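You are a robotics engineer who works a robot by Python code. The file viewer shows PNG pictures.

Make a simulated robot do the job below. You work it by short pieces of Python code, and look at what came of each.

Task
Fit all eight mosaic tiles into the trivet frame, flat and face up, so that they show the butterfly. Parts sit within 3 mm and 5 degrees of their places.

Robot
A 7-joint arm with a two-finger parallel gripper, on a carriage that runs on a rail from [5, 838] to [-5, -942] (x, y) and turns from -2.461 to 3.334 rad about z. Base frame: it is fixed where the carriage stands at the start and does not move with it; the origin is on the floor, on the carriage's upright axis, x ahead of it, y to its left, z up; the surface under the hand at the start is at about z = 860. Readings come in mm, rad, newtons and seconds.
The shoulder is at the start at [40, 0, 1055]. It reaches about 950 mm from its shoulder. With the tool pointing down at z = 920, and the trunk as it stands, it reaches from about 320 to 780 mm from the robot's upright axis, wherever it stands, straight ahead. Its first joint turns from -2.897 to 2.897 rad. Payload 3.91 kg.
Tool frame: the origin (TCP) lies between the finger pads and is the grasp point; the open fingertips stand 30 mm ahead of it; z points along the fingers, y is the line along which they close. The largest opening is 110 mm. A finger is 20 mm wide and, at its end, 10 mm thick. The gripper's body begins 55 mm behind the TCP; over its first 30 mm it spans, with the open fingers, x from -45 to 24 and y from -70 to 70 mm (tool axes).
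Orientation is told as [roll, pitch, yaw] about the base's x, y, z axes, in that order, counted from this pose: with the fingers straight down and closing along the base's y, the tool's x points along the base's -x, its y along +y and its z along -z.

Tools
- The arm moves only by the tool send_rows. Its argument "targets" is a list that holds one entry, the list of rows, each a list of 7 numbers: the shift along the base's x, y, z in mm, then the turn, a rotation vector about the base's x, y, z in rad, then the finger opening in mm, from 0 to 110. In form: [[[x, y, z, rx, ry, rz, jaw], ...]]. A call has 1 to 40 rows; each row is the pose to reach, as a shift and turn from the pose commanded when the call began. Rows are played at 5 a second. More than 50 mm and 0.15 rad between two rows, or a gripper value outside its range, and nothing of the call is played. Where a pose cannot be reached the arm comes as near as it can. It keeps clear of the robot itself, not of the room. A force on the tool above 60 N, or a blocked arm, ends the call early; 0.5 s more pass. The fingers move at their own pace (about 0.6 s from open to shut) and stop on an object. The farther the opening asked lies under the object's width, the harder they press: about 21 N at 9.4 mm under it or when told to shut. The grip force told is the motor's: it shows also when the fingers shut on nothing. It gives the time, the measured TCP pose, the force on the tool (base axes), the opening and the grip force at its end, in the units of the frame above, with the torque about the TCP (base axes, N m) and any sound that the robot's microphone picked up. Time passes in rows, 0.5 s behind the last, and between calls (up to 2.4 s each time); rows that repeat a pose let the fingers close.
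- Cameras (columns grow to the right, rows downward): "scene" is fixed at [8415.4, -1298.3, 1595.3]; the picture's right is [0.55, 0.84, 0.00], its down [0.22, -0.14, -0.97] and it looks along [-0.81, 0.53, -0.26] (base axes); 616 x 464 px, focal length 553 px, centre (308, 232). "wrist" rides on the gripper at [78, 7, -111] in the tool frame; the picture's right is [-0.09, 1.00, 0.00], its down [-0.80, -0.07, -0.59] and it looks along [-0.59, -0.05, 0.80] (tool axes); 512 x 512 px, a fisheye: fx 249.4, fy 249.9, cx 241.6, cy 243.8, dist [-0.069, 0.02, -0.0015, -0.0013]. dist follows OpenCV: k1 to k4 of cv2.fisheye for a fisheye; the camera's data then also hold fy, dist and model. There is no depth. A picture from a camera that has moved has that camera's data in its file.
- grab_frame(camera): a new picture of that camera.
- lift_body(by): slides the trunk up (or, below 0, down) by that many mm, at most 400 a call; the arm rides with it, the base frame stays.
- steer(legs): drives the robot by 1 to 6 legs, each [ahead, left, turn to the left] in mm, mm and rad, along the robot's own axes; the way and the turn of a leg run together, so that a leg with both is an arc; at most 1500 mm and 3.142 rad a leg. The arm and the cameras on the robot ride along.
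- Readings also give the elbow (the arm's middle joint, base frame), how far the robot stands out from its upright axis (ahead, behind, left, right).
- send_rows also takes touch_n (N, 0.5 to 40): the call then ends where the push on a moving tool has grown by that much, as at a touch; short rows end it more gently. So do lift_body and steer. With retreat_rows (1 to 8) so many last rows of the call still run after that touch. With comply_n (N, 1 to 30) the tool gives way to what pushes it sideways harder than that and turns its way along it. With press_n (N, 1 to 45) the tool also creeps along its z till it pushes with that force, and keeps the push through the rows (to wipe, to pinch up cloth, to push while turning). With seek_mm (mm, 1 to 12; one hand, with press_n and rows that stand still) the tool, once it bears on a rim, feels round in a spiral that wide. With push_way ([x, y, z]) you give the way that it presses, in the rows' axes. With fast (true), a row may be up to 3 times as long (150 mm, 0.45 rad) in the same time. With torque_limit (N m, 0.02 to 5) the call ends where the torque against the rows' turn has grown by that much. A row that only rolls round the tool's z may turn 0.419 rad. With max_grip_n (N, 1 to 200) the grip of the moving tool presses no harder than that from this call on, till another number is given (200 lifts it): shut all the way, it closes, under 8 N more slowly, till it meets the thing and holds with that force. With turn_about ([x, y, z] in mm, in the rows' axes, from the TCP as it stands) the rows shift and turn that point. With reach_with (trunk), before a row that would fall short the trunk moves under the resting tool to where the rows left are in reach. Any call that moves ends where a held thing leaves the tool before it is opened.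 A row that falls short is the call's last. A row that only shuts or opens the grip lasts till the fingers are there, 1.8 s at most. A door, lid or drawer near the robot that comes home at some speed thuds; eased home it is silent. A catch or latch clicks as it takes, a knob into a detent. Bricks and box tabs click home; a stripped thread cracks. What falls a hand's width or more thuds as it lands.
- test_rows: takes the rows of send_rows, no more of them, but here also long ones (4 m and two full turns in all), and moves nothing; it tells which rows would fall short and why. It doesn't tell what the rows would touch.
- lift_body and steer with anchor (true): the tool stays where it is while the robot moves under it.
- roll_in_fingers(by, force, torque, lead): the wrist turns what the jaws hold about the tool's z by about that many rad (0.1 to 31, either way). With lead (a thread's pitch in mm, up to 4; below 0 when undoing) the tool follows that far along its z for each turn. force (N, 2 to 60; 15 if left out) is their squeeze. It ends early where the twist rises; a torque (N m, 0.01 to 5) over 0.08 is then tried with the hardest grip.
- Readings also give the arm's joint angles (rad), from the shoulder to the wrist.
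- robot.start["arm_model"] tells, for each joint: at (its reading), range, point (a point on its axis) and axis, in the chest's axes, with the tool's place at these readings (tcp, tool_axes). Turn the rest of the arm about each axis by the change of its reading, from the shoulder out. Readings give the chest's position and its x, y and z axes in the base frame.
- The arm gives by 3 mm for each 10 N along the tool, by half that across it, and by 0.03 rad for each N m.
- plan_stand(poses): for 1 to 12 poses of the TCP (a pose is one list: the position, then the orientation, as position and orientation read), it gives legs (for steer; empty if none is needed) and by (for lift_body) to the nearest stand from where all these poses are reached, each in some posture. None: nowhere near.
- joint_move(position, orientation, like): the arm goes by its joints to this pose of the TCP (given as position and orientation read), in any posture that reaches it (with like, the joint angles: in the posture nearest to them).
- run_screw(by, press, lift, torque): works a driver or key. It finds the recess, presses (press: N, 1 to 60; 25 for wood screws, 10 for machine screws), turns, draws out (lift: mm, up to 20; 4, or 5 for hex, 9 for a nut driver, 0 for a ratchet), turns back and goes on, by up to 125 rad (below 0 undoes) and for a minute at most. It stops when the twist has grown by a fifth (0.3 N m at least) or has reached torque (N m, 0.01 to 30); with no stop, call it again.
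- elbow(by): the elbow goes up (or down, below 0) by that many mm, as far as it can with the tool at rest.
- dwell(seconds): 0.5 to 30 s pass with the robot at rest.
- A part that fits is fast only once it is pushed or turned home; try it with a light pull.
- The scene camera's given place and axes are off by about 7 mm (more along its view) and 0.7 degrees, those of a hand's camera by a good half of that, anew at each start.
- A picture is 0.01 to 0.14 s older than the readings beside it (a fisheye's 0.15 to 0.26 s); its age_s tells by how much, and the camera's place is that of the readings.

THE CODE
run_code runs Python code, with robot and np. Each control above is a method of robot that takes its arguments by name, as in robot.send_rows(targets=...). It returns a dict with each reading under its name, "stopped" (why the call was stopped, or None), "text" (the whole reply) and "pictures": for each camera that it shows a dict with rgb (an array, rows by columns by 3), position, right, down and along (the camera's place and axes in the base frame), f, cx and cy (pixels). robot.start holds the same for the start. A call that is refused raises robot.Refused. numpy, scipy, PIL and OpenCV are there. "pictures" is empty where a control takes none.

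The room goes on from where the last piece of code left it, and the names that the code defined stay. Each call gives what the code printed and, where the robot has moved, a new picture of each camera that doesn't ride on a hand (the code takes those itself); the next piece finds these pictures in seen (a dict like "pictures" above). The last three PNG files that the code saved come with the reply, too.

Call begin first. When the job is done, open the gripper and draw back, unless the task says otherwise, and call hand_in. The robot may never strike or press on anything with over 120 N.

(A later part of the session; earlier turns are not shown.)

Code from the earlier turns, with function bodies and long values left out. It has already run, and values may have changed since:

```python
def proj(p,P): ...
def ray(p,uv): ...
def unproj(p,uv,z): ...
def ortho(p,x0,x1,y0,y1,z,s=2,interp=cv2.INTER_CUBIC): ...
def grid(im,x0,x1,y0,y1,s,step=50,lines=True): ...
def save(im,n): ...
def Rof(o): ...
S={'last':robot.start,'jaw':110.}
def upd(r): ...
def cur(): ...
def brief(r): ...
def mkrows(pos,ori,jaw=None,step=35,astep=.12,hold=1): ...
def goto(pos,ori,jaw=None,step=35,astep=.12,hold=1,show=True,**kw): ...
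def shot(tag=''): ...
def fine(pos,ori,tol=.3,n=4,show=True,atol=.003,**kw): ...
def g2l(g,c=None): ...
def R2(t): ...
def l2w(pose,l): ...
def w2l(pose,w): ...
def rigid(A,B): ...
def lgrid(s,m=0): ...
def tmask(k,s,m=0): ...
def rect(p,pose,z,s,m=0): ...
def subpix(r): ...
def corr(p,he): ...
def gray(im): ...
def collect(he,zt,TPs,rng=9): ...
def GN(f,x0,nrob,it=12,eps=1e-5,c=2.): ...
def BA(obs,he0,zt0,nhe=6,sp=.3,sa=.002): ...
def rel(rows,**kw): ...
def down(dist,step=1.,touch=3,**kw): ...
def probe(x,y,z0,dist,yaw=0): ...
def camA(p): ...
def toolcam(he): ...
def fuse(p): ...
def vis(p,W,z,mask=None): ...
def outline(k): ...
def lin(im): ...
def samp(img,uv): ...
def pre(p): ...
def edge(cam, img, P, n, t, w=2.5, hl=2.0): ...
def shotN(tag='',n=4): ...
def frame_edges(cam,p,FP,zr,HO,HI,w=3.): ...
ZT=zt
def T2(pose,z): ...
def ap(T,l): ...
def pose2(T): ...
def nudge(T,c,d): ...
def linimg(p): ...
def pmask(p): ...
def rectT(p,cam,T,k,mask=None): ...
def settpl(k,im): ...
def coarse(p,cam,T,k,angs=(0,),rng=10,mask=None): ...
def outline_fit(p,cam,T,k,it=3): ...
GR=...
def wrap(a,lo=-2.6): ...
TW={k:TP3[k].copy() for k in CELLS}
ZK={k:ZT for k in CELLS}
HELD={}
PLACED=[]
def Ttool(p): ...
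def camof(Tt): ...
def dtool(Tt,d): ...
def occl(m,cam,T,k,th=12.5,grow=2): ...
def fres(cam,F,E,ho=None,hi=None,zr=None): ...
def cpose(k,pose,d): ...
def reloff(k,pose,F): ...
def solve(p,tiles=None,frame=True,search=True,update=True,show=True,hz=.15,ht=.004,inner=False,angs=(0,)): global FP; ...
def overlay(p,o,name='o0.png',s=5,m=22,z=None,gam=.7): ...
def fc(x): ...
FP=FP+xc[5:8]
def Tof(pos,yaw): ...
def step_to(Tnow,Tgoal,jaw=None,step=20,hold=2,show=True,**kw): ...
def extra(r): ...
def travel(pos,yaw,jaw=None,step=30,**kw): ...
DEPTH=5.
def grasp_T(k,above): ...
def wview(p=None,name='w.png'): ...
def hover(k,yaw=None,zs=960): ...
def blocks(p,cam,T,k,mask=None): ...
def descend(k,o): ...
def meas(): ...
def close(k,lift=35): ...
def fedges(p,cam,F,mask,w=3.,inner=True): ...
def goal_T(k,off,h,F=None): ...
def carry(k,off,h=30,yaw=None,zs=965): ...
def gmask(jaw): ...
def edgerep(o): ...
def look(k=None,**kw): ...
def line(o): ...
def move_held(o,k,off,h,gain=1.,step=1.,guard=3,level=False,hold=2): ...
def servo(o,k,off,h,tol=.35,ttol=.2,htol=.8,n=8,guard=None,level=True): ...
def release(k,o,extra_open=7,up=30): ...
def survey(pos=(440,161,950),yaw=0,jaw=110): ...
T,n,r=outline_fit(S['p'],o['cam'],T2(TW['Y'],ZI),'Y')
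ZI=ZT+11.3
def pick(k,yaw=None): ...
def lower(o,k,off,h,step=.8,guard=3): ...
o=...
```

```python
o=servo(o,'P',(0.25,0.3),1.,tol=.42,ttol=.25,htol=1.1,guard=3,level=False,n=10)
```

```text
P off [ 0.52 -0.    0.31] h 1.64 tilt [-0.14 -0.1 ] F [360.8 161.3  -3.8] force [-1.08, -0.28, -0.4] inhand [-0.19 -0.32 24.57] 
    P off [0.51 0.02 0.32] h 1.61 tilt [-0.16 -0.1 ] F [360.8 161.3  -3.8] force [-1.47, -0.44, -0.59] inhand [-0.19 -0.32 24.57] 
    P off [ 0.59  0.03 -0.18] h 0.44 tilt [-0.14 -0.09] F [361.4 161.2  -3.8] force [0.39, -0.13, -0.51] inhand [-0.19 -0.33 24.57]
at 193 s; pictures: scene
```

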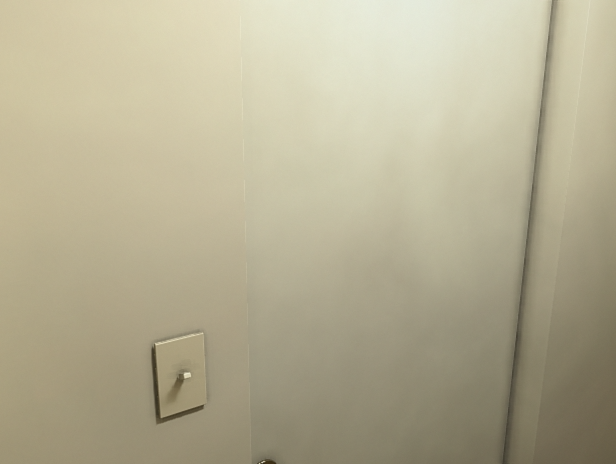

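```python
o=release('P',o)
o=survey((440,180,950))
o=pick('W'); wview()
```

```text
w 56.7 F [-0.5, 0.1, 0.9]
tool [401.55 193.69 939.75] dcam [-0.  -0.  -0.3  1.3 -2.   0. ] med 0.29 blocks {'Y': 12, 'P': 41} edges(top,bot,left,right) [40, 58, 14, 33] F [361.73 161.02  -3.8 ]
    Y in frame (up,left,deg) [ 0.36  0.05 -0.34]
    P in frame (up,left,deg) [ 0.66 -0.21 -0.19]
  at [438.6, 182.0, 948.3] [-0.003, -0.006, -0.006] [-0.209, 0.372, 0.258, 2.053, -0.147, 0.733, 0.565]
tool [439.19 181.57 948.09] dcam [-0.  -0.1  0.4 -0.3 -0.9  0.1] med 0.21 blocks {'L': 62, 'Y': 38, 'P': 42} edges(top,bot,left,right) [45, 54, 23, 35] F [361.57 162.11  -4.17]
    Y in frame (up,left,deg) [ 0.18  0.2  -0.05]
    P in frame (up,left,deg) [ 0.45  0.02 -0.16]
{(0, 0, 1): (31, -0.03), (0, 0, -1): (26, 0.02), (0, 1, 1): (20, 0.05), (0, 1, -1): (18, -0.06), (1, 0, 1): (14, 0.03), (1, 0, -1): (28, -0.03), (1, 1, 1): (3, -0.18), (1, 1, -1): (17, 0.11)}
  at [508.9, 17.9, 958.4] [0.002, 0.005, 1.409] [0.391, 0.461, 0.532, 1.93, -0.316, 0.836, -1.1]
tool [509.23  17.8  958.83] dcam [-0.  -0.   0.2  0.3  0.3  0. ] med 0.19 blocks {'W': 64} edges(top,bot,left,right) [0, 0, 0, 0] F [361.57 162.11  -4.17]
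  step [  1.15  -1.9  -37.03] [ 0.26 -0.16 -0.78] F [-0.02, 0.24, 0.04] 
tool [512.64  15.1  924.2 ] dcam [ 0.   0.  -1.2 -0.6  0.6 -0. ] med 0.16 blocks {'W': 57} edges(top,bot,left,right) [0, 0, 0, 0] F [361.57 162.11  -4.17]
err [-1.21  0.99 -2.4 ]
  step [ -1.21   0.99 -19.4 ] [-0.13 -0.01  0.24] F [0.05, -0.22, -0.17] 
tool [511.77  16.36 902.12] dcam [ 0.   0.  -0.5  0.   0.4 -0. ] med 0.13 blocks {'W': 53} edges(top,bot,left,right) [0, 0, 0, 0] F [361.57 162.11  -4.17]
err [0.05 0.87 2.67]
  step [ 0.05  0.87 -5.33] [-0.2  -0.01  0.26] F [0.29, -0.04, 0.13] 
tool [512.13  16.86 898.74] dcam [ 0.   0.  -0.5  0.   0.2 -0. ] med 0.14 blocks {'W': 54} edges(top,bot,left,right) [0, 0, 0, 0] F [361.57 162.11  -4.17]
err [-0.78 -0.52 -1.95] [ 0.3  -0.27 -0.31]
  step [-0.58 -0.39 -1.46] [ 0.3  -0.27 -0.31] F [-0.12, -0.21, 0.28] 
err [0.12 0.56 0.16]
pos [511.4, 16.2, 896.9] ori [-0.009, 0.0, 1.401] F [-1.0, -1.2, -1.1] T [0.05, -0.02, -0.01] w 48.5 g 20.6 stop None t 209.7
   > mean force: [-0.12, -0.07, 0.33]
   > joints allow a turn about the tool's z of: [5.236, -2.618]
tool [511.18  15.64 896.78] dcam [ 0.  -0.  -0.2  0.   0.1 -0. ] med 0.1 blocks {'W': 41} edges(top,bot,left,right) [0, 0, 0, 0] F [361.57 162.11  -4.17]
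grip point in tool [-0.48 -0.4  24.99]
pos [511.5, 17.0, 934.2] ori [-0.009, 0.0, 1.401] F [-0.4, 0.0, -1.5] T [0.01, -0.06, 0.01] w 48.5 g 20.6 stop None t 211.6
   > mean force: [-0.19, -0.18, -0.66]
   > joints allow a turn about the tool's z of: [5.236, -2.618]
tool [511.09  16.29 933.78] dcam [ 0.  0. -0. -0. -0.  0.] med 0.15 blocks {'W': 40} edges(top,bot,left,right) [0, 0, 0, 0] F [361.57 162.11  -4.17]
    held W off [ 170.99 -209.83  -95.74] h 25.77 tilt [0.11 0.11] moved in hand [ 0.03  0.01  0.1   0.1  -0.16  0.01]
grip point in tool [-0.45 -0.41 24.92] normal [ -0.1  -0.4 -57.3]
at 212 s; pictures: scene, o0.png, w.png
```

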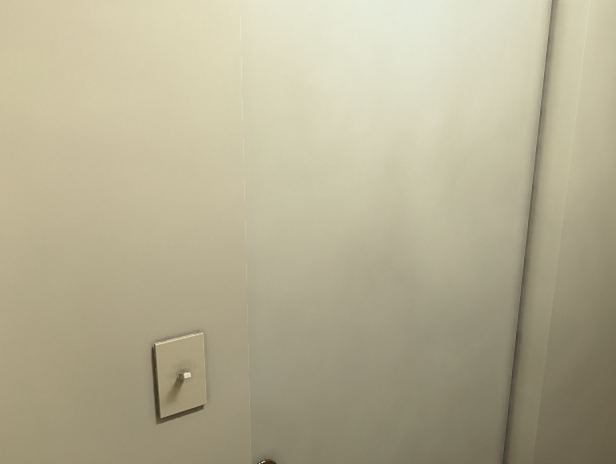

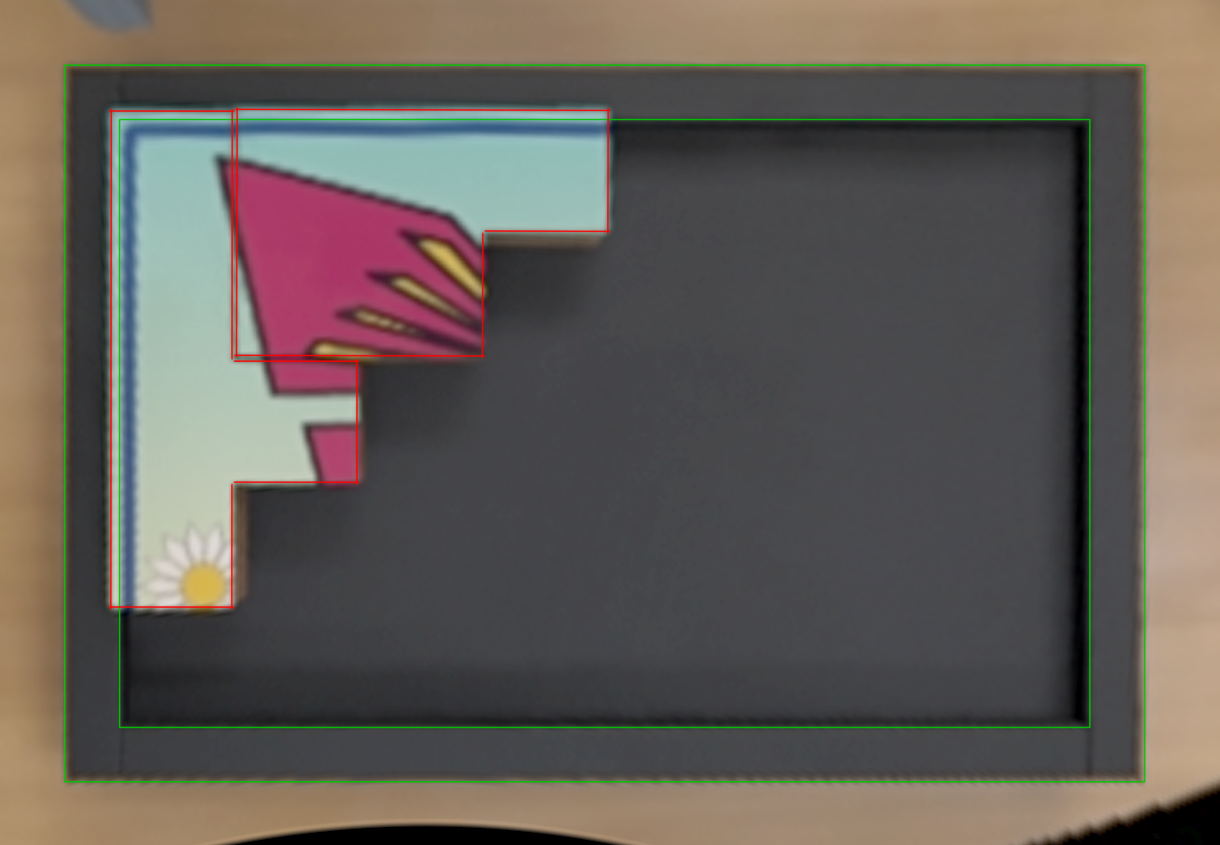

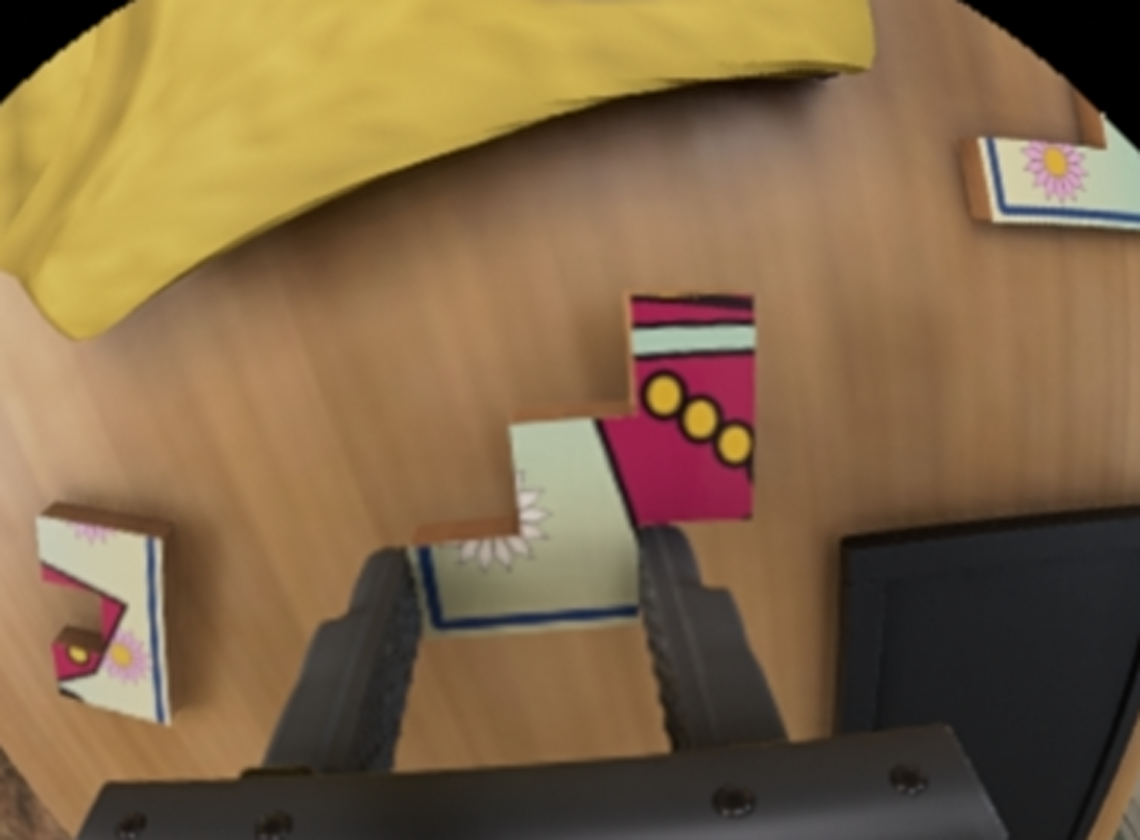

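```python
o=carry('W',(-1.5,-3),22); edgerep(o); overlay(S['p'],o)
def insert(o,k,o1,o2,tol1=.7,tol2=.35):
    o=servo(o,k,o1,15.5,tol=tol1,htol=2,ttol=.3)
    o=lower(o,k,o1,8.5)
    if o['stopped']: return o
    o=servo(o,k,o2,7.5,tol=tol2,ttol=.25,htol=1.2,guard=3,n=10,level=False)
    return lower(o,k,o2,1.3)
def servo(o,k,off,h,tol=.35,ttol=.2,htol=.8,n=8,guard=None,level=True):
    off=np.array([*off,0][:3],float); tol=np.broadcast_to(tol,2)
    for i in range(n):
        e=o['off']-off
        if (np.abs(e[:2])<tol).all() and abs(e[2])*57.3<ttol and abs(o['h']-h)<htol and (not level or np.abs(o['Tw'][2,:2]).max()<.007): break
        tg=np.where(np.abs(e)<.6*np.r_[tol,ttol/57.3],o['off'],off); hh=o['h'] if abs(o['h']-h)<.6*htol else h
        r=move_held(o,k,tg,hh,gain=.9 if np.abs(e[:2]).max()>1.5 else .65,step=4 if guard is None else 1,guard=guard,level=level and np.abs(o['Tw'][2,:2]).max()>.004)
        o=look(show=False); line(o)
        if r['stopped']: break
    return o
o=insert(o,'W',(-1.5,-3),(0.,-3),tol2=(.35,1))
```

```text
at [315.5, 237.4, 963.4] [0.002, 0.005, 3.064] [0.246, 0.34, 1.082, 2.269, -0.447, 0.757, -1.918]
tool [316.35 237.72 964.03] dcam [-0.  -0.   0.4  1.5 -0.8 -0. ] med 0.22 blocks {'L': 67, 'Y': 31, 'P': 42, 'W': 50} edges(top,bot,left,right) [43, 27, 17, 23] F [361.57 162.14  -3.91]
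    Y in frame (up,left,deg) [ 0.2   0.14 -0.09]
    P in frame (up,left,deg) [ 0.44 -0.03 -0.11]
    held W off [-0.75 -2.51 -0.69] h 56.42 tilt [ 0.39 -0.33] moved in hand [ 0.07  0.01  0.16  0.1  -0.06 -0.  ]
  step [ -0.85  -0.81 -34.19] [0.36 0.37 0.69] F [0.03, -0.11, -1.12] 
tool [315.46 236.77 929.16] dcam [ 0.  -0.   0.2  1.5 -0.2  0. ] med 0.23 blocks {'L': 66, 'Y': 30, 'P': 42, 'W': 53} edges(top,bot,left,right) [33, 33, 17, 33] F [360.95 161.96  -3.89]
    Y in frame (up,left,deg) [ 0.13  0.14 -0.07]
    P in frame (up,left,deg) [ 0.44  0.05 -0.07]
    held W off [-1.02 -2.99 -0.25] h 21.28 tilt [-0.13 -0.02] moved in hand [ 0.01  0.   -0.    0.03 -0.01 -0.03]
{(0, 0, 1): (23, -0.05), (0, 0, -1): (17, 0.1), (0, 1, 1): (17, 0.04), (0, 1, -1): (17, -0.12), (1, 0, 1): (10, 0.13), (1, 0, -1): (16, -0.1), (1, 1, -1): (16, 0.1)}
    W off [-1.96 -2.33 -0.19] h 15.62 tilt [-0.14 -0.05] F [362.2 161.8  -3.4] force [0.18, 0.03, -0.95] inhand [-0.38 -0.44 24.77] 
    W off [-1.18 -3.57  0.23] h 10.16 tilt [-0.17 -0.01] F [360.8 162.   -3.9] force [-0.14, -0.11, -1.22] inhand [-0.38 -0.44 24.77] 
    W off [-0.91 -2.84  0.22] h 6.6 tilt [-0.15  0.02] F [360.5 161.9  -3.9] force [0.01, 0.04, -0.66] inhand [-0.37 -0.44 24.78] 
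    W off [-1.1  -2.96 -0.27] h 7.32 tilt [-0.1   0.04] F [361.3 161.7  -3.9] force [0.19, 0.14, -0.93] inhand [-0.37 -0.44 24.79] 
    W off [ 0.54 -2.84  0.23] h 6.87 tilt [-0.16  0.09] F [361.3 161.8  -3.9] force [-0.05, -0.27, -0.71] inhand [-0.38 -0.44 24.78] 
    W off [ 0.37 -2.96 -0.25] h 7.64 tilt [-0.15  0.13] F [361.1 161.8  -3.8] force [-0.45, 0.04, -0.8] inhand [-0.38 -0.44 24.78] 
    W off [ 0.6  -2.68  0.23] h 7.15 tilt [-0.2   0.15] F [360.9 161.4  -3.9] force [-0.13, -0.01, -0.9] inhand [-0.38 -0.44 24.77] 
    W off [ 0.11 -3.49  0.23] h 6.94 tilt [-0.19  0.16] F [360.9 161.   -3.8] force [-0.16, -0.3, -0.69] inhand [-0.37 -0.45 24.77] 
    W off [-0.45 -2.08 -0.26] h 2.2 tilt [-0.21  0.18] F [361.6 161.   -3.8] force [0.02, -0.22, -0.33] inhand [-0.39 -0.43 24.78]
at 232 s; pictures: scene, o0.png
```

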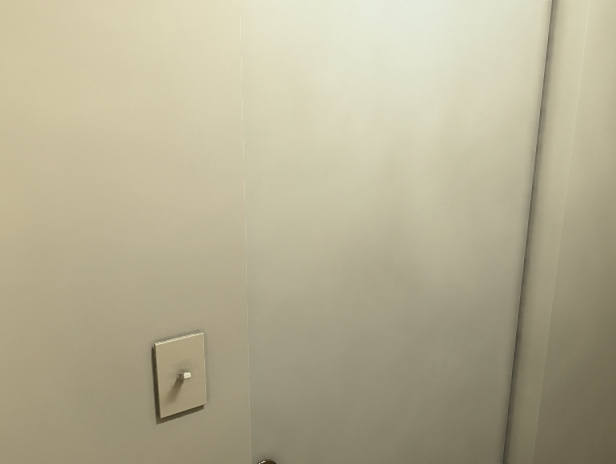

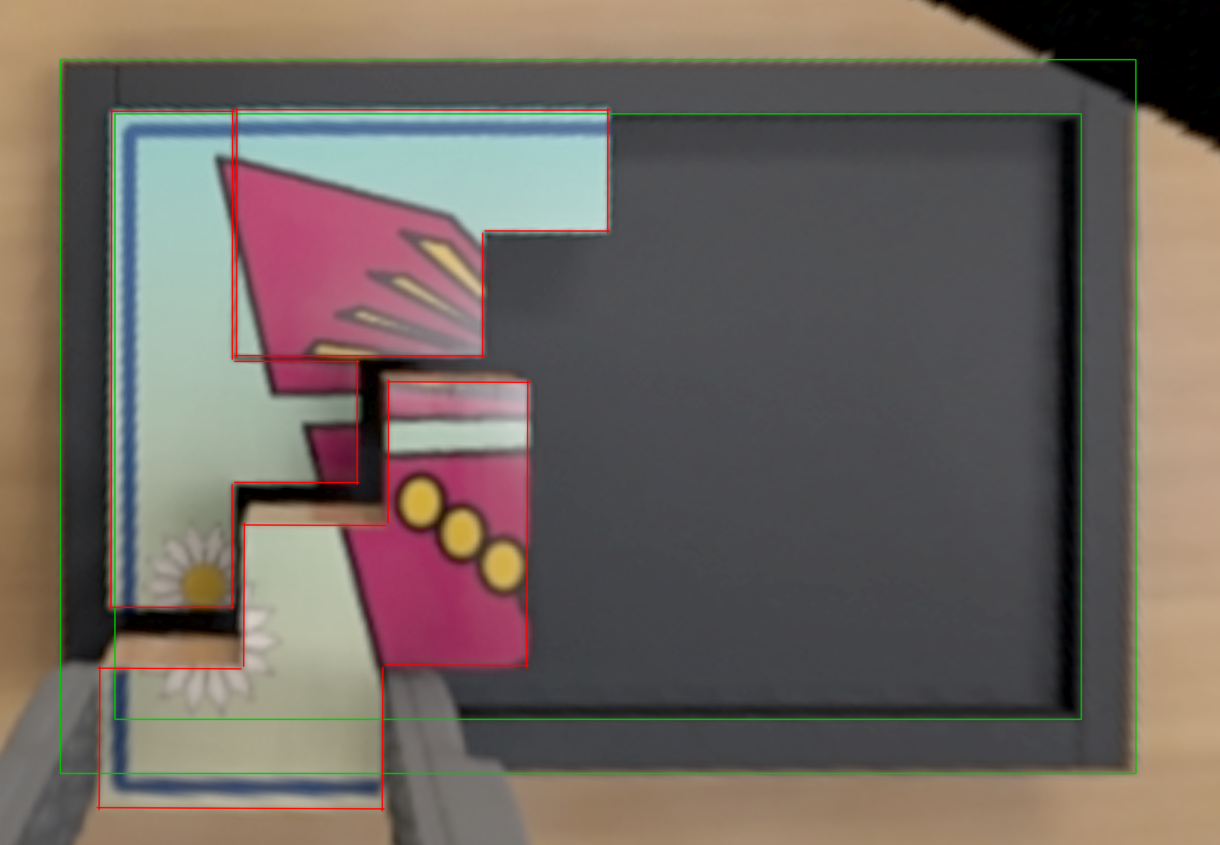

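```python
o=servo(o,'W',(-0.2,0.2),1.,tol=.4,ttol=.3,htol=1.,guard=3,level=False,n=10)
```

```text
W off [ 0.73 -0.24 -0.24] h 0.66 tilt [-0.19  0.19] F [361.4 161.3  -3.9] force [-0.04, 0.23, -0.87] inhand [-0.41 -0.42 24.8 ] 
    W off [0.03 0.41 0.27] h 0.42 tilt [-0.24  0.22] F [361.4 162.1  -3.8] force [-0.09, -0.14, -0.95] inhand [-0.42 -0.41 24.81]
at 235 s; pictures: scene
```

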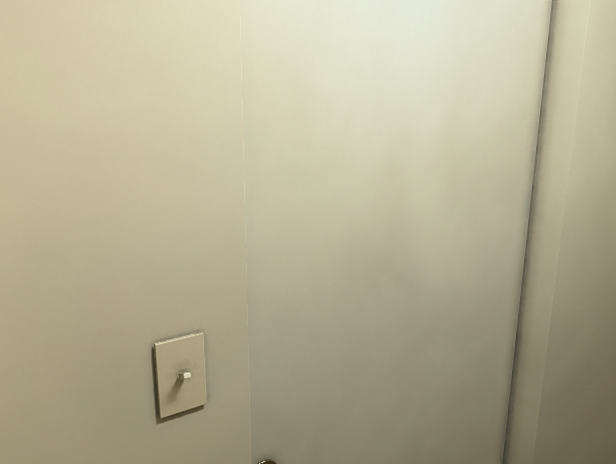

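```python
o=release('W',o)
o=survey((450,150,965))
r=upd(robot.steer(legs=[[0,230,0]])); print(r['text'])
```

```text
w 57.0 F [0.7, -0.3, 0.6]
tool [315.08 239.24 937.75] dcam [-0.  -0.  -0.5  1.  -1.4  0. ] med 0.27 blocks {'L': 67, 'Y': 33, 'P': 42, 'W': 40} edges(top,bot,left,right) [35, 44, 18, 34] F [361.   162.26  -3.88]
    Y in frame (up,left,deg) [ 0.25  0.17 -0.08]
    P in frame (up,left,deg) [ 0.47  0.02 -0.11]
    W in frame (up,left,deg) [-0.47 -0.57  0.26]
  at [382.6, 196.1, 956.1] [0.002, 0.002, 1.54] [0.047, 0.312, 0.639, 2.18, -0.279, 0.73, -0.761]
  at [451.0, 147.6, 964.4] [0.006, 0.002, -0.002] [-0.113, 0.34, 0.267, 2.04, -0.117, 0.775, 0.452]
tool [451.15 147.62 964.89] dcam [-0.   0.1 -0.2  0.6 -0.3 -0. ] med 0.23 blocks {'Y': 39, 'P': 42, 'W': 42} edges(top,bot,left,right) [45, 30, 20, 37] F [361.28 160.82  -3.91]
    Y in frame (up,left,deg) [ 0.17  0.18 -0.06]
    P in frame (up,left,deg) [ 0.42  0.   -0.1 ]
    W in frame (up,left,deg) [-0.56 -0.63  0.29]
{(0, 0, 1): (31, -0.02), (0, 0, -1): (9, 0.0), (0, 1, 1): (20, 0.04), (0, 1, -1): (20, -0.06), (1, 0, 1): (14, 0.06), (1, 0, -1): (21, -0.01), (1, 1, -1): (17, 0.18)}
t: 247.0
position: [451.5, 376.9, 964.5]
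orientation: [0.003, 0.001, -0.001]
ft_force: [0.3, -0.1, -0.3]
wrist_torque: [-0.03, -0.01, 0.01]
gripper_width: 109.7
grip_force: 0.0
joint angles: [-0.117, 0.34, 0.267, 2.042, -0.12, 0.775, 0.454]
elbow: [202.0, 257.6, 1402.1]
trunk travel left (down, up): [-500.0, 90.0]
robot x, y, heading: [-1.5, 227.6, 0.001]
stands out: [509.0, 209.0, 820.0, 1381.0]
chest position: [1.3, 229.3, 1054.3]
chest axes: [[1.0, -0.0023, 0.0], [0.0023, 1.0, -0.0002], [0.0, 0.0002, 1.0]]
at 247 s; pictures: scene, o0.png
```

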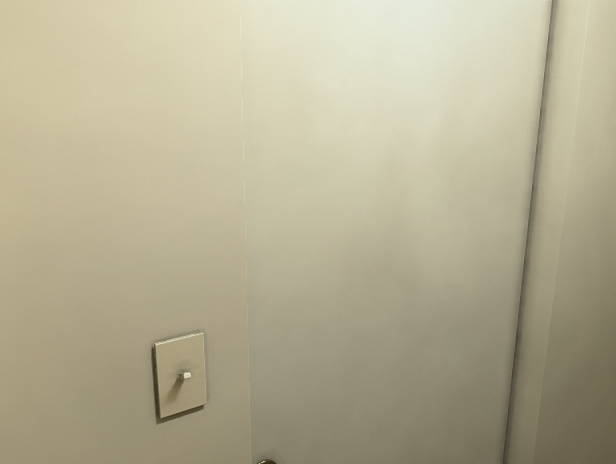

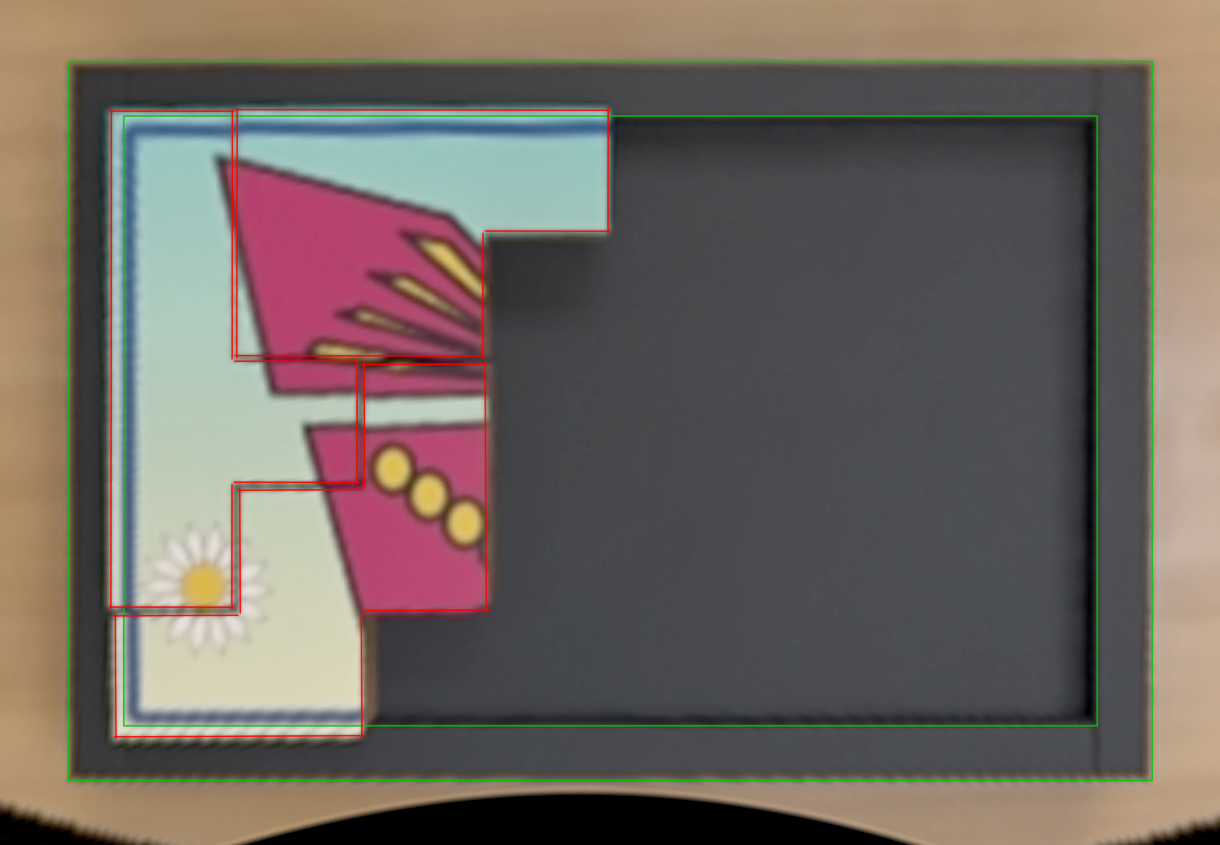

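```python
o=pick('Z'); wview()
```

```text
at [691.0, 321.9, 960.2] [-0.003, 0.002, -1.7] [-0.227, 0.862, -0.159, 1.126, 0.133, 1.166, 1.768]
tool [691.73 321.91 959.76] dcam [ 0.   0.   0.1  0.1 -0.4 -0. ] med 0.24 blocks {'Z': 60} edges(top,bot,left,right) [0, 0, 0, 0] F [361.28 160.82  -3.91]
  step [ -0.41   0.24 -37.97] [-0.08 -0.15 -0.07] F [0.13, -0.07, 0.03] 
tool [691.25 321.81 923.3 ] dcam [-0.  -0.  -0.3  0.3 -0.1 -0. ] med 0.21 blocks {'Z': 58} edges(top,bot,left,right) [0, 0, 0, 0] F [361.28 160.82  -3.91]
err [-0.63 -0.82 -1.5 ]
  step [ -0.63  -0.82 -18.5 ] [-0.01 -0.02  0.24] F [0.2, 0.07, 0.38] 
tool [691.36 320.86 903.97] dcam [ 0.  -0.  -0.2  0.1 -0.1  0. ] med 0.23 blocks {'Z': 51} edges(top,bot,left,right) [0, 0, 0, 0] F [361.28 160.82  -3.91]
err [-0.17  0.2   0.83]
  step [-0.17  0.2  -7.17] [ 0.08  0.16 -0.08] F [0.19, -0.08, 0.21] 
tool [691.12 320.46 897.44] dcam [ 0.   0.   0.1 -0.3 -0.1 -0. ] med 0.2 blocks {'Z': 50} edges(top,bot,left,right) [0, 0, 0, 0] F [361.28 160.82  -3.91]
err [ 0.58 -0.47 -0.64] [ 0.09  0.15 -0.08]
  step [ 0.44 -0.35 -0.48] [ 0.09  0.15 -0.08] F [0.32, 0.14, 0.76] 
  step [-0.6   1.25  0.21] [-0.08 -0.22 -0.1 ] F [0.08, 0.08, -0.03] 
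  step [ 0.09 -0.24  1.13] [-0.16 -0.21 -0.  ] F [-0.14, 0.15, -0.18] 
err [ 0.9  -0.25 -0.56]
pos [689.8, 321.5, 897.6] ori [0.003, -0.001, -1.7] F [-0.5, 0.6, 0.0] T [-0.03, -0.03, -0.02] w 73.6 g 20.6 stop None t 259.5
   > mean force: [-0.15, 0.01, 0.17]
   > joints allow a turn about the tool's z of: [1.571, -5.411]
tool [690.38 321.15 897.49] dcam [-0.  -0.  -0.4  0.2  0.1  0. ] med 0.23 blocks {'Z': 44} edges(top,bot,left,right) [0, 0, 0, 0] F [361.28 160.82  -3.91]
grip point in tool [-0.09 -0.14 25.7 ]
pos [689.7, 321.5, 933.1] ori [0.003, -0.001, -1.7] F [-0.3, 0.0, -0.4] T [-0.02, -0.01, 0.01] w 73.6 g 20.9 stop None t 261.4
   > mean force: [-0.1, 0.07, -0.49]
   > joints allow a turn about the tool's z of: [1.571, -5.236]
tool [691.28 321.49 933.1 ] dcam [ 0.  0.  0. -0.  0.  0.] med 0.2 blocks {'Z': 40} edges(top,bot,left,right) [0, 0, 0, 0] F [361.28 160.82  -3.91]
    held Z off [343.23 169.15 176.3 ] h 24.76 tilt [ 0.06 -0.35] moved in hand [-0.06 -0.25  0.46 -0.41 -0.04 -0.16]
grip point in tool [ 0.16 -0.08 25.23] normal [ -0.49   0.31 -57.3 ]
at 261 s; pictures: scene, w.png
```

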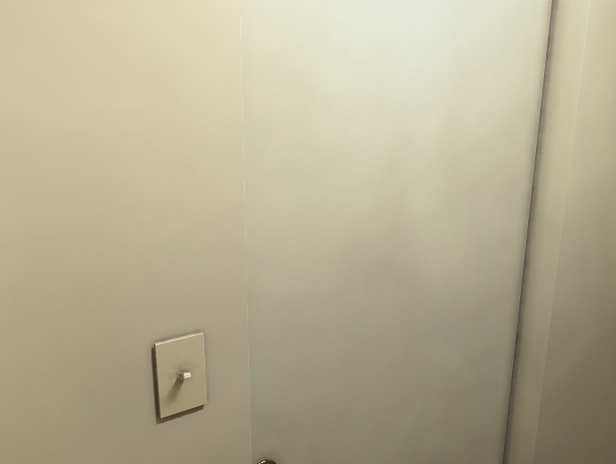

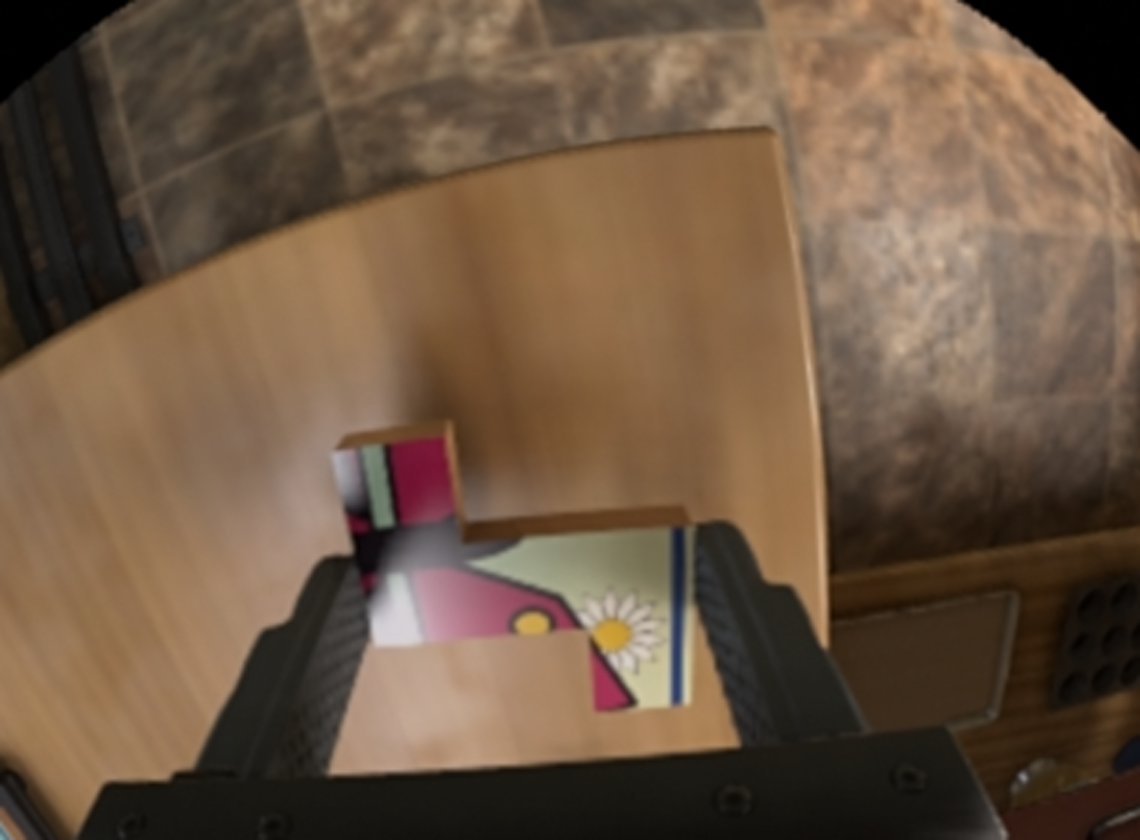

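```python
o=carry('Z',(-2,-3.5),22); edgerep(o); overlay(S['p'],o)
o=insert(o,'Z',(-2,-3.5),(-0.1,-3.5),tol2=(.3,1))
```

```text
at [512.0, 246.3, 965.3] [0.005, 0.005, -0.105] [0.134, 0.41, 0.206, 1.918, -0.103, 0.827, 0.227]
  at [335.7, 168.9, 964.4] [-0.005, -0.002, 1.506] [0.593, 0.038, 0.401, 2.456, -0.021, 0.648, -1.682]
tool [335.16 168.88 964.58] dcam [ 0.   0.   0.3  0.8  0.3 -0. ] med 0.28 blocks {'Y': 17, 'P': 10, 'W': 1, 'Z': 44} edges(top,bot,left,right) [35, 23, 0, 37] F [360.46 160.1   -3.9 ]
    Y in frame (up,left,deg) [ 0.36 -0.32 -0.12]
    P in frame (up,left,deg) [ 0.3  -0.35  0.16]
    held Z off [-0.66 -4.27  0.02] h 56.05 tilt [ 0.58 -0.17] moved in hand [-0.    0.03 -0.19  0.18 -0.02  0.02]
  step [ -1.04   0.77 -34.05] [ 0.2   0.57 -0.02] F [-0.04, 0.41, -1.03] 
tool [334.67 168.73 931.5 ] dcam [ 0.  -0.  -0.6 -0.4  0.5 -0. ] med 0.27 blocks {'Y': 8, 'P': 8, 'W': 12, 'Z': 44} edges(top,bot,left,right) [36, 17, 0, 37] F [360.7  161.41  -3.89]
    Y in frame (up,left,deg) [ 0.23 -0.41  0.16]
    P in frame (up,left,deg) [ 0.55 -0.75 -0.33]
    W in frame (up,left,deg) [-0.54 -1.18  0.48]
    held Z off [-1.48 -5.71 -0.02] h 22.97 tilt [0.13 0.02] moved in hand [-0.01  0.   -0.01  0.05  0.01  0.01]
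{(0, 0, 1): (22, 0.0), (0, 0, -1): (17, 0.05), (0, 1, -1): (20, -0.11), (1, 0, 1): (14, 0.04), (1, 1, -1): (17, 0.13)}
    Z off [-2.26 -3.22 -0.01] h 15.11 tilt [0.1  0.06] F [360.4 161.   -3.9] force [0.32, 0.16, -0.97] inhand [ 0.12 -0.08 25.46] 
    Z off [-2.74 -2.89  0.03] h 7.54 tilt [0.17 0.08] F [360.5 161.3  -3.9] force [0.04, -0.46, -1.35] inhand [ 0.11 -0.09 25.46] 
    Z off [-1.21 -3.65  0.04] h 6.98 tilt [0.16 0.11] F [361.2 162.3  -4. ] force [-0.38, -0.05, -1.04] inhand [ 0.11 -0.09 25.48] 
    Z off [ 0.2  -3.24  0.01] h 6.78 tilt [0.11 0.11] F [360.8 161.8  -3.9] force [-0.13, -0.03, -0.95] inhand [ 0.1  -0.1  25.48] 
    Z off [ 0.17 -3.27  0.05] h 8.6 tilt [0.12 0.16] F [361.  160.9  -4. ] force [-0.4, 0.0, -0.86] inhand [ 0.1  -0.1  25.49] 
    Z off [ 0.42 -2.78  0.08] h 0.79 tilt [0.17 0.26] F [360.4 161.1  -4. ] force [0.11, 0.03, -0.92] inhand [ 0.09 -0.1  25.49]
at 281 s; pictures: scene, o0.png
```

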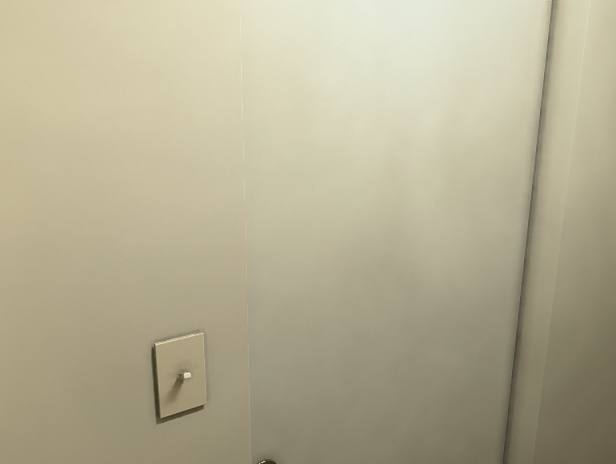

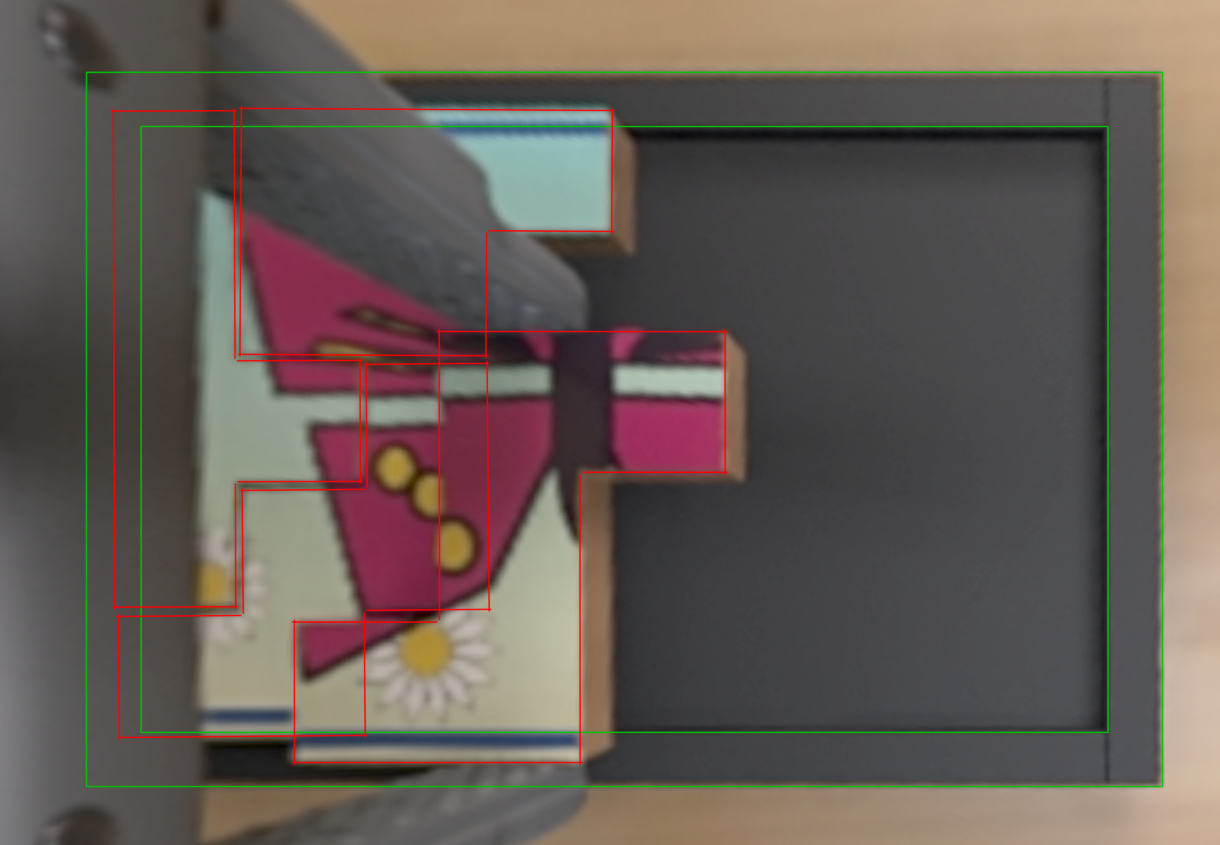

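```python
_line=line
def line(o):
    _line(o); print('         ',{k:np.round(reloff(k,v,o['F'])*[1,1,57.3],2).tolist() for k,v in o['PW'].items() if k in PLACED})
line(o)
o=servo(o,'Z',(-0.2,0.),1.,tol=.4,ttol=.3,htol=1.,guard=3,level=False,n=8)
```

```text
Z off [ 0.42 -2.78  0.08] h 0.79 tilt [0.17 0.26] F [360.4 161.1  -4. ] force [0.11, 0.03, -0.92] inhand [ 0.09 -0.1  25.49] 
          {'W': [-0.31, -1.08, 0.61]}
    Z off [-0.62 -1.05  0.05] h 0.9 tilt [0.12 0.2 ] F [360.6 161.1  -3.9] force [0.23, 0.5, -0.8] inhand [ 0.09 -0.11 25.51] 
          {'W': [-0.26, -1.1, 0.64]}
    Z off [-0.1  -0.21  0.05] h 0.59 tilt [0.16 0.16] F [360.3 161.3  -4. ] force [0.19, 0.15, -0.9] inhand [ 0.09 -0.1  25.52] 
          {'W': [-0.37, -1.27, 0.89]}
at 284 s; pictures: scene
```

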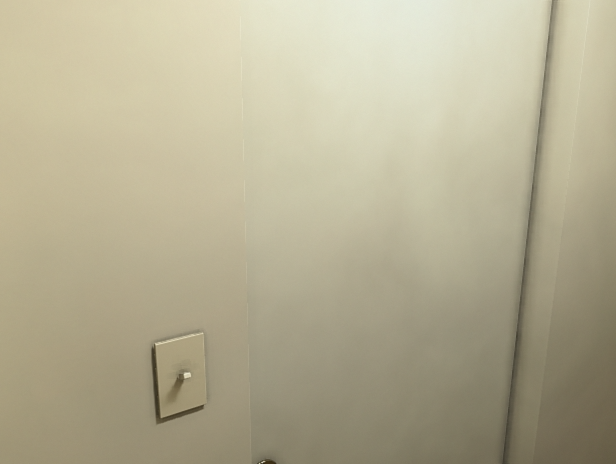

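```python
def release(k,o,extra_open=6,up=30):
    w=GR[k][2]; print('before',np.round(o['off']*[1,1,57.3],2))
    r=rel([[0,0,0,0,0,0,j] for j in (w-5,w-1,w+3,w+extra_open,w+extra_open)]); extra(r); print('w',r['gripper_width'],'F',r['ft_force'])
    TW[k]=pose2(o['Tw']); ZK[k]=ZI; HELD.clear(); PLACED.append(k)
    o=look(show=False); print('after opening',np.round(reloff(k,TW[k],o['F'])*[1,1,57.3],2))
    j=S['jaw']; r=rel([[0,0,z,0,0,0,j] for z in (2,5,10,18,up,up,up)]); extra(r)
    return look()
o=release('Z',o)
o=survey((440,170,955))
```

```text
before [-0.1  -0.21  0.05]
w 80.8 F [0.3, -0.4, 0.0]
after opening [ 0.02 -0.33 -0.03]
tool [335.08 173.74 939.83] dcam [ 0.   0.  -0.1  1.   1.5 -0. ] med 0.3 blocks {'Y': 13, 'P': 12, 'W': 37, 'Z': 41} edges(top,bot,left,right) [36, 26, 0, 37] F [360.32 160.71  -3.96]
    Y in frame (up,left,deg) [ 0.45 -0.15 -0.1 ]
    P in frame (up,left,deg) [ 0.69 -0.46 -0.38]
    W in frame (up,left,deg) [-0.07 -0.82  0.26]
    Z in frame (up,left,deg) [ 0.08 -0.23 -0.02]
  at [440.1, 168.9, 954.6] [-0.001, 0.007, 0.0] [0.332, 0.286, 0.206, 2.154, -0.089, 0.717, -0.068]
tool [439.49 168.69 954.49] dcam [-0.  -0.   0.2  0.4 -0.4 -0. ] med 0.26 blocks {'L': 61, 'Y': 39, 'P': 42, 'W': 42, 'Z': 39} edges(top,bot,left,right) [45, 43, 20, 37] F [361.11 160.9   -3.89]
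    Y in frame (up,left,deg) [ 0.24  0.15 -0.06]
    P in frame (up,left,deg) [ 0.53  0.11 -0.02]
    W in frame (up,left,deg) [-0.19 -0.52  0.36]
    Z in frame (up,left,deg) [-0.03  0.12 -0.04]
{(0, 0, 1): (31, -0.01), (0, 0, -1): (29, -0.0), (0, 1, 1): (20, 0.04), (0, 1, -1): (20, -0.07), (1, 0, 1): (14, 0.07), (1, 0, -1): (14, 0.05), (1, 1, -1): (17, 0.14)}
at 291 s; pictures: scene, o0.png
```

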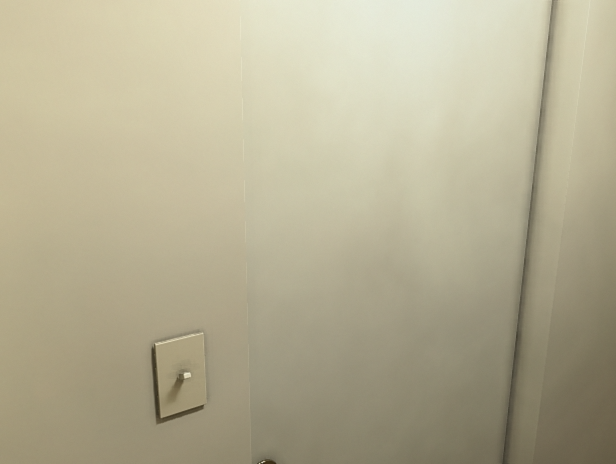

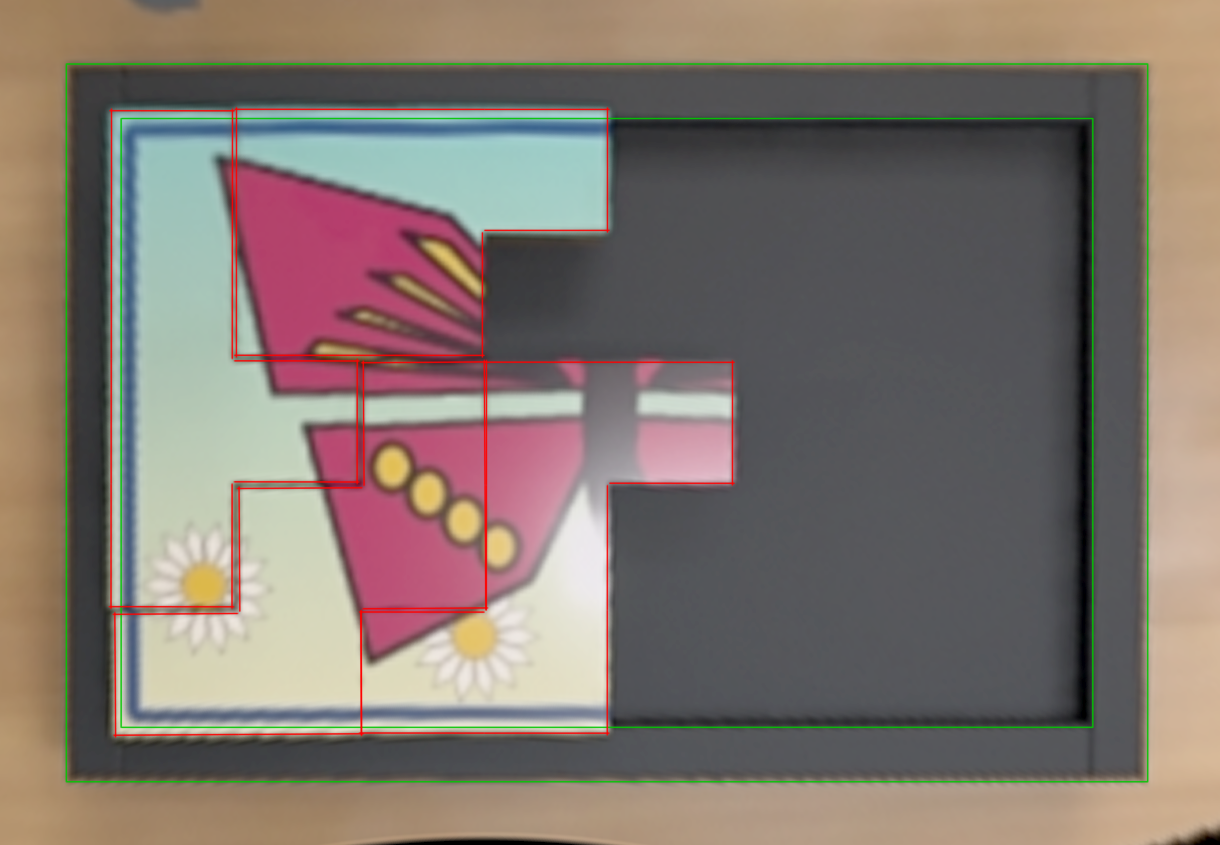

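```python
REF={k:reloff(k,TW[k],FP) for k in PLACED}
r=upd(robot.steer(legs=[[0,55,0]])); print(r['robot x, y, heading'],r['stopped'])
o=pick('L'); wview()
```

```text
[-0.2, 282.8, -0.005] None
  at [370.2, 363.5, 959.4] [0.0, 0.003, 0.304] [0.112, 0.145, 0.37, 2.351, -0.086, 0.66, 0.016]
tool [369.91 362.93 959.08] dcam [-0.   0.  -0.1 -0.2 -0.2  0. ] med 0.07 blocks {'L': 68} edges(top,bot,left,right) [0, 0, 0, 0] F [361.11 160.9   -3.89]
  step [ -0.64  -0.82 -37.29] [ 0.04 -0.18  0.06] F [0.41, -0.08, -0.39] 
tool [368.68 359.22 922.67] dcam [-0.   0.  -0.   0.2  0.   0. ] med 0.06 blocks {'L': 63} edges(top,bot,left,right) [0, 0, 0, 0] F [361.11 160.9   -3.89]
err [ 0.28  2.03 -0.87]
  step [  0.28   2.03 -17.87] [-0.06 -0.16  0.04] F [0.06, -0.08, -0.08] 
tool [369.51 362.27 904.53] dcam [ 0.   0.  -0.7  0.1  0.8  0. ] med 0.05 blocks {'L': 58} edges(top,bot,left,right) [0, 0, 0, 0] F [361.11 160.9   -3.89]
err [ 0.17 -1.13  0.26]
  step [ 0.17 -1.13 -7.74] [ 0.26  0.26 -0.04] F [-0.16, 0.15, 0.05] 
tool [368.97 362.61 896.1 ] dcam [-0.  -0.   0.  -0.  -0.1  0. ] med 0.09 blocks {'L': 61} edges(top,bot,left,right) [0, 0, 0, 0] F [361.11 160.9   -3.89]
err [ 0.56 -0.81  0.69] [-0.18  0.17 -0.12]
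  step [ 0.42 -0.6   0.52] [-0.18  0.17 -0.12] F [0.0, 0.19, 0.1] 
err [-0.5  -0.09 -0.27]
pos [369.8, 361.9, 896.8] ori [-0.001, 0.001, 0.304] F [-0.7, -0.6, -0.5] T [0.06, -0.01, -0.02] w 23.3 g 20.4 stop None t 300.8
   > mean force: [0.19, -0.2, 0.15]
   > joints allow a turn about the tool's z of: [4.189, -4.014]
tool [369.74 362.02 896.93] dcam [-0.   0.   0.   0.1 -0.3  0. ] med 0.08 blocks {'L': 42} edges(top,bot,left,right) [0, 0, 0, 0] F [361.11 160.9   -3.89]
grip point in tool [-0.2  -0.29 25.13]
pos [368.8, 361.5, 931.2] ori [-0.001, 0.001, 0.304] F [0.7, -0.1, 0.5] T [-0.03, 0.01, 0.0] w 23.3 g 20.2 stop None t 302.7
   > mean force: [-0.16, -0.6, -0.4]
   > joints allow a turn about the tool's z of: [3.142, -4.014]
tool [368.72 361.02 931.54] dcam [ 0.  0.  0. -0. -0. -0.] med 0.08 blocks {'L': 39} edges(top,bot,left,right) [0, 0, 0, 0] F [361.11 160.9   -3.89]
    held L off [-48.83 252.8  111.14] h 23.4 tilt [-0.14  0.25] moved in hand [ 0.01 -0.03  0.08  0.24  0.05  0.  ]
grip point in tool [-0.23 -0.28 25.05] normal [ -0.24   0.04 -57.3 ]
at 303 s; pictures: scene, w.png
```

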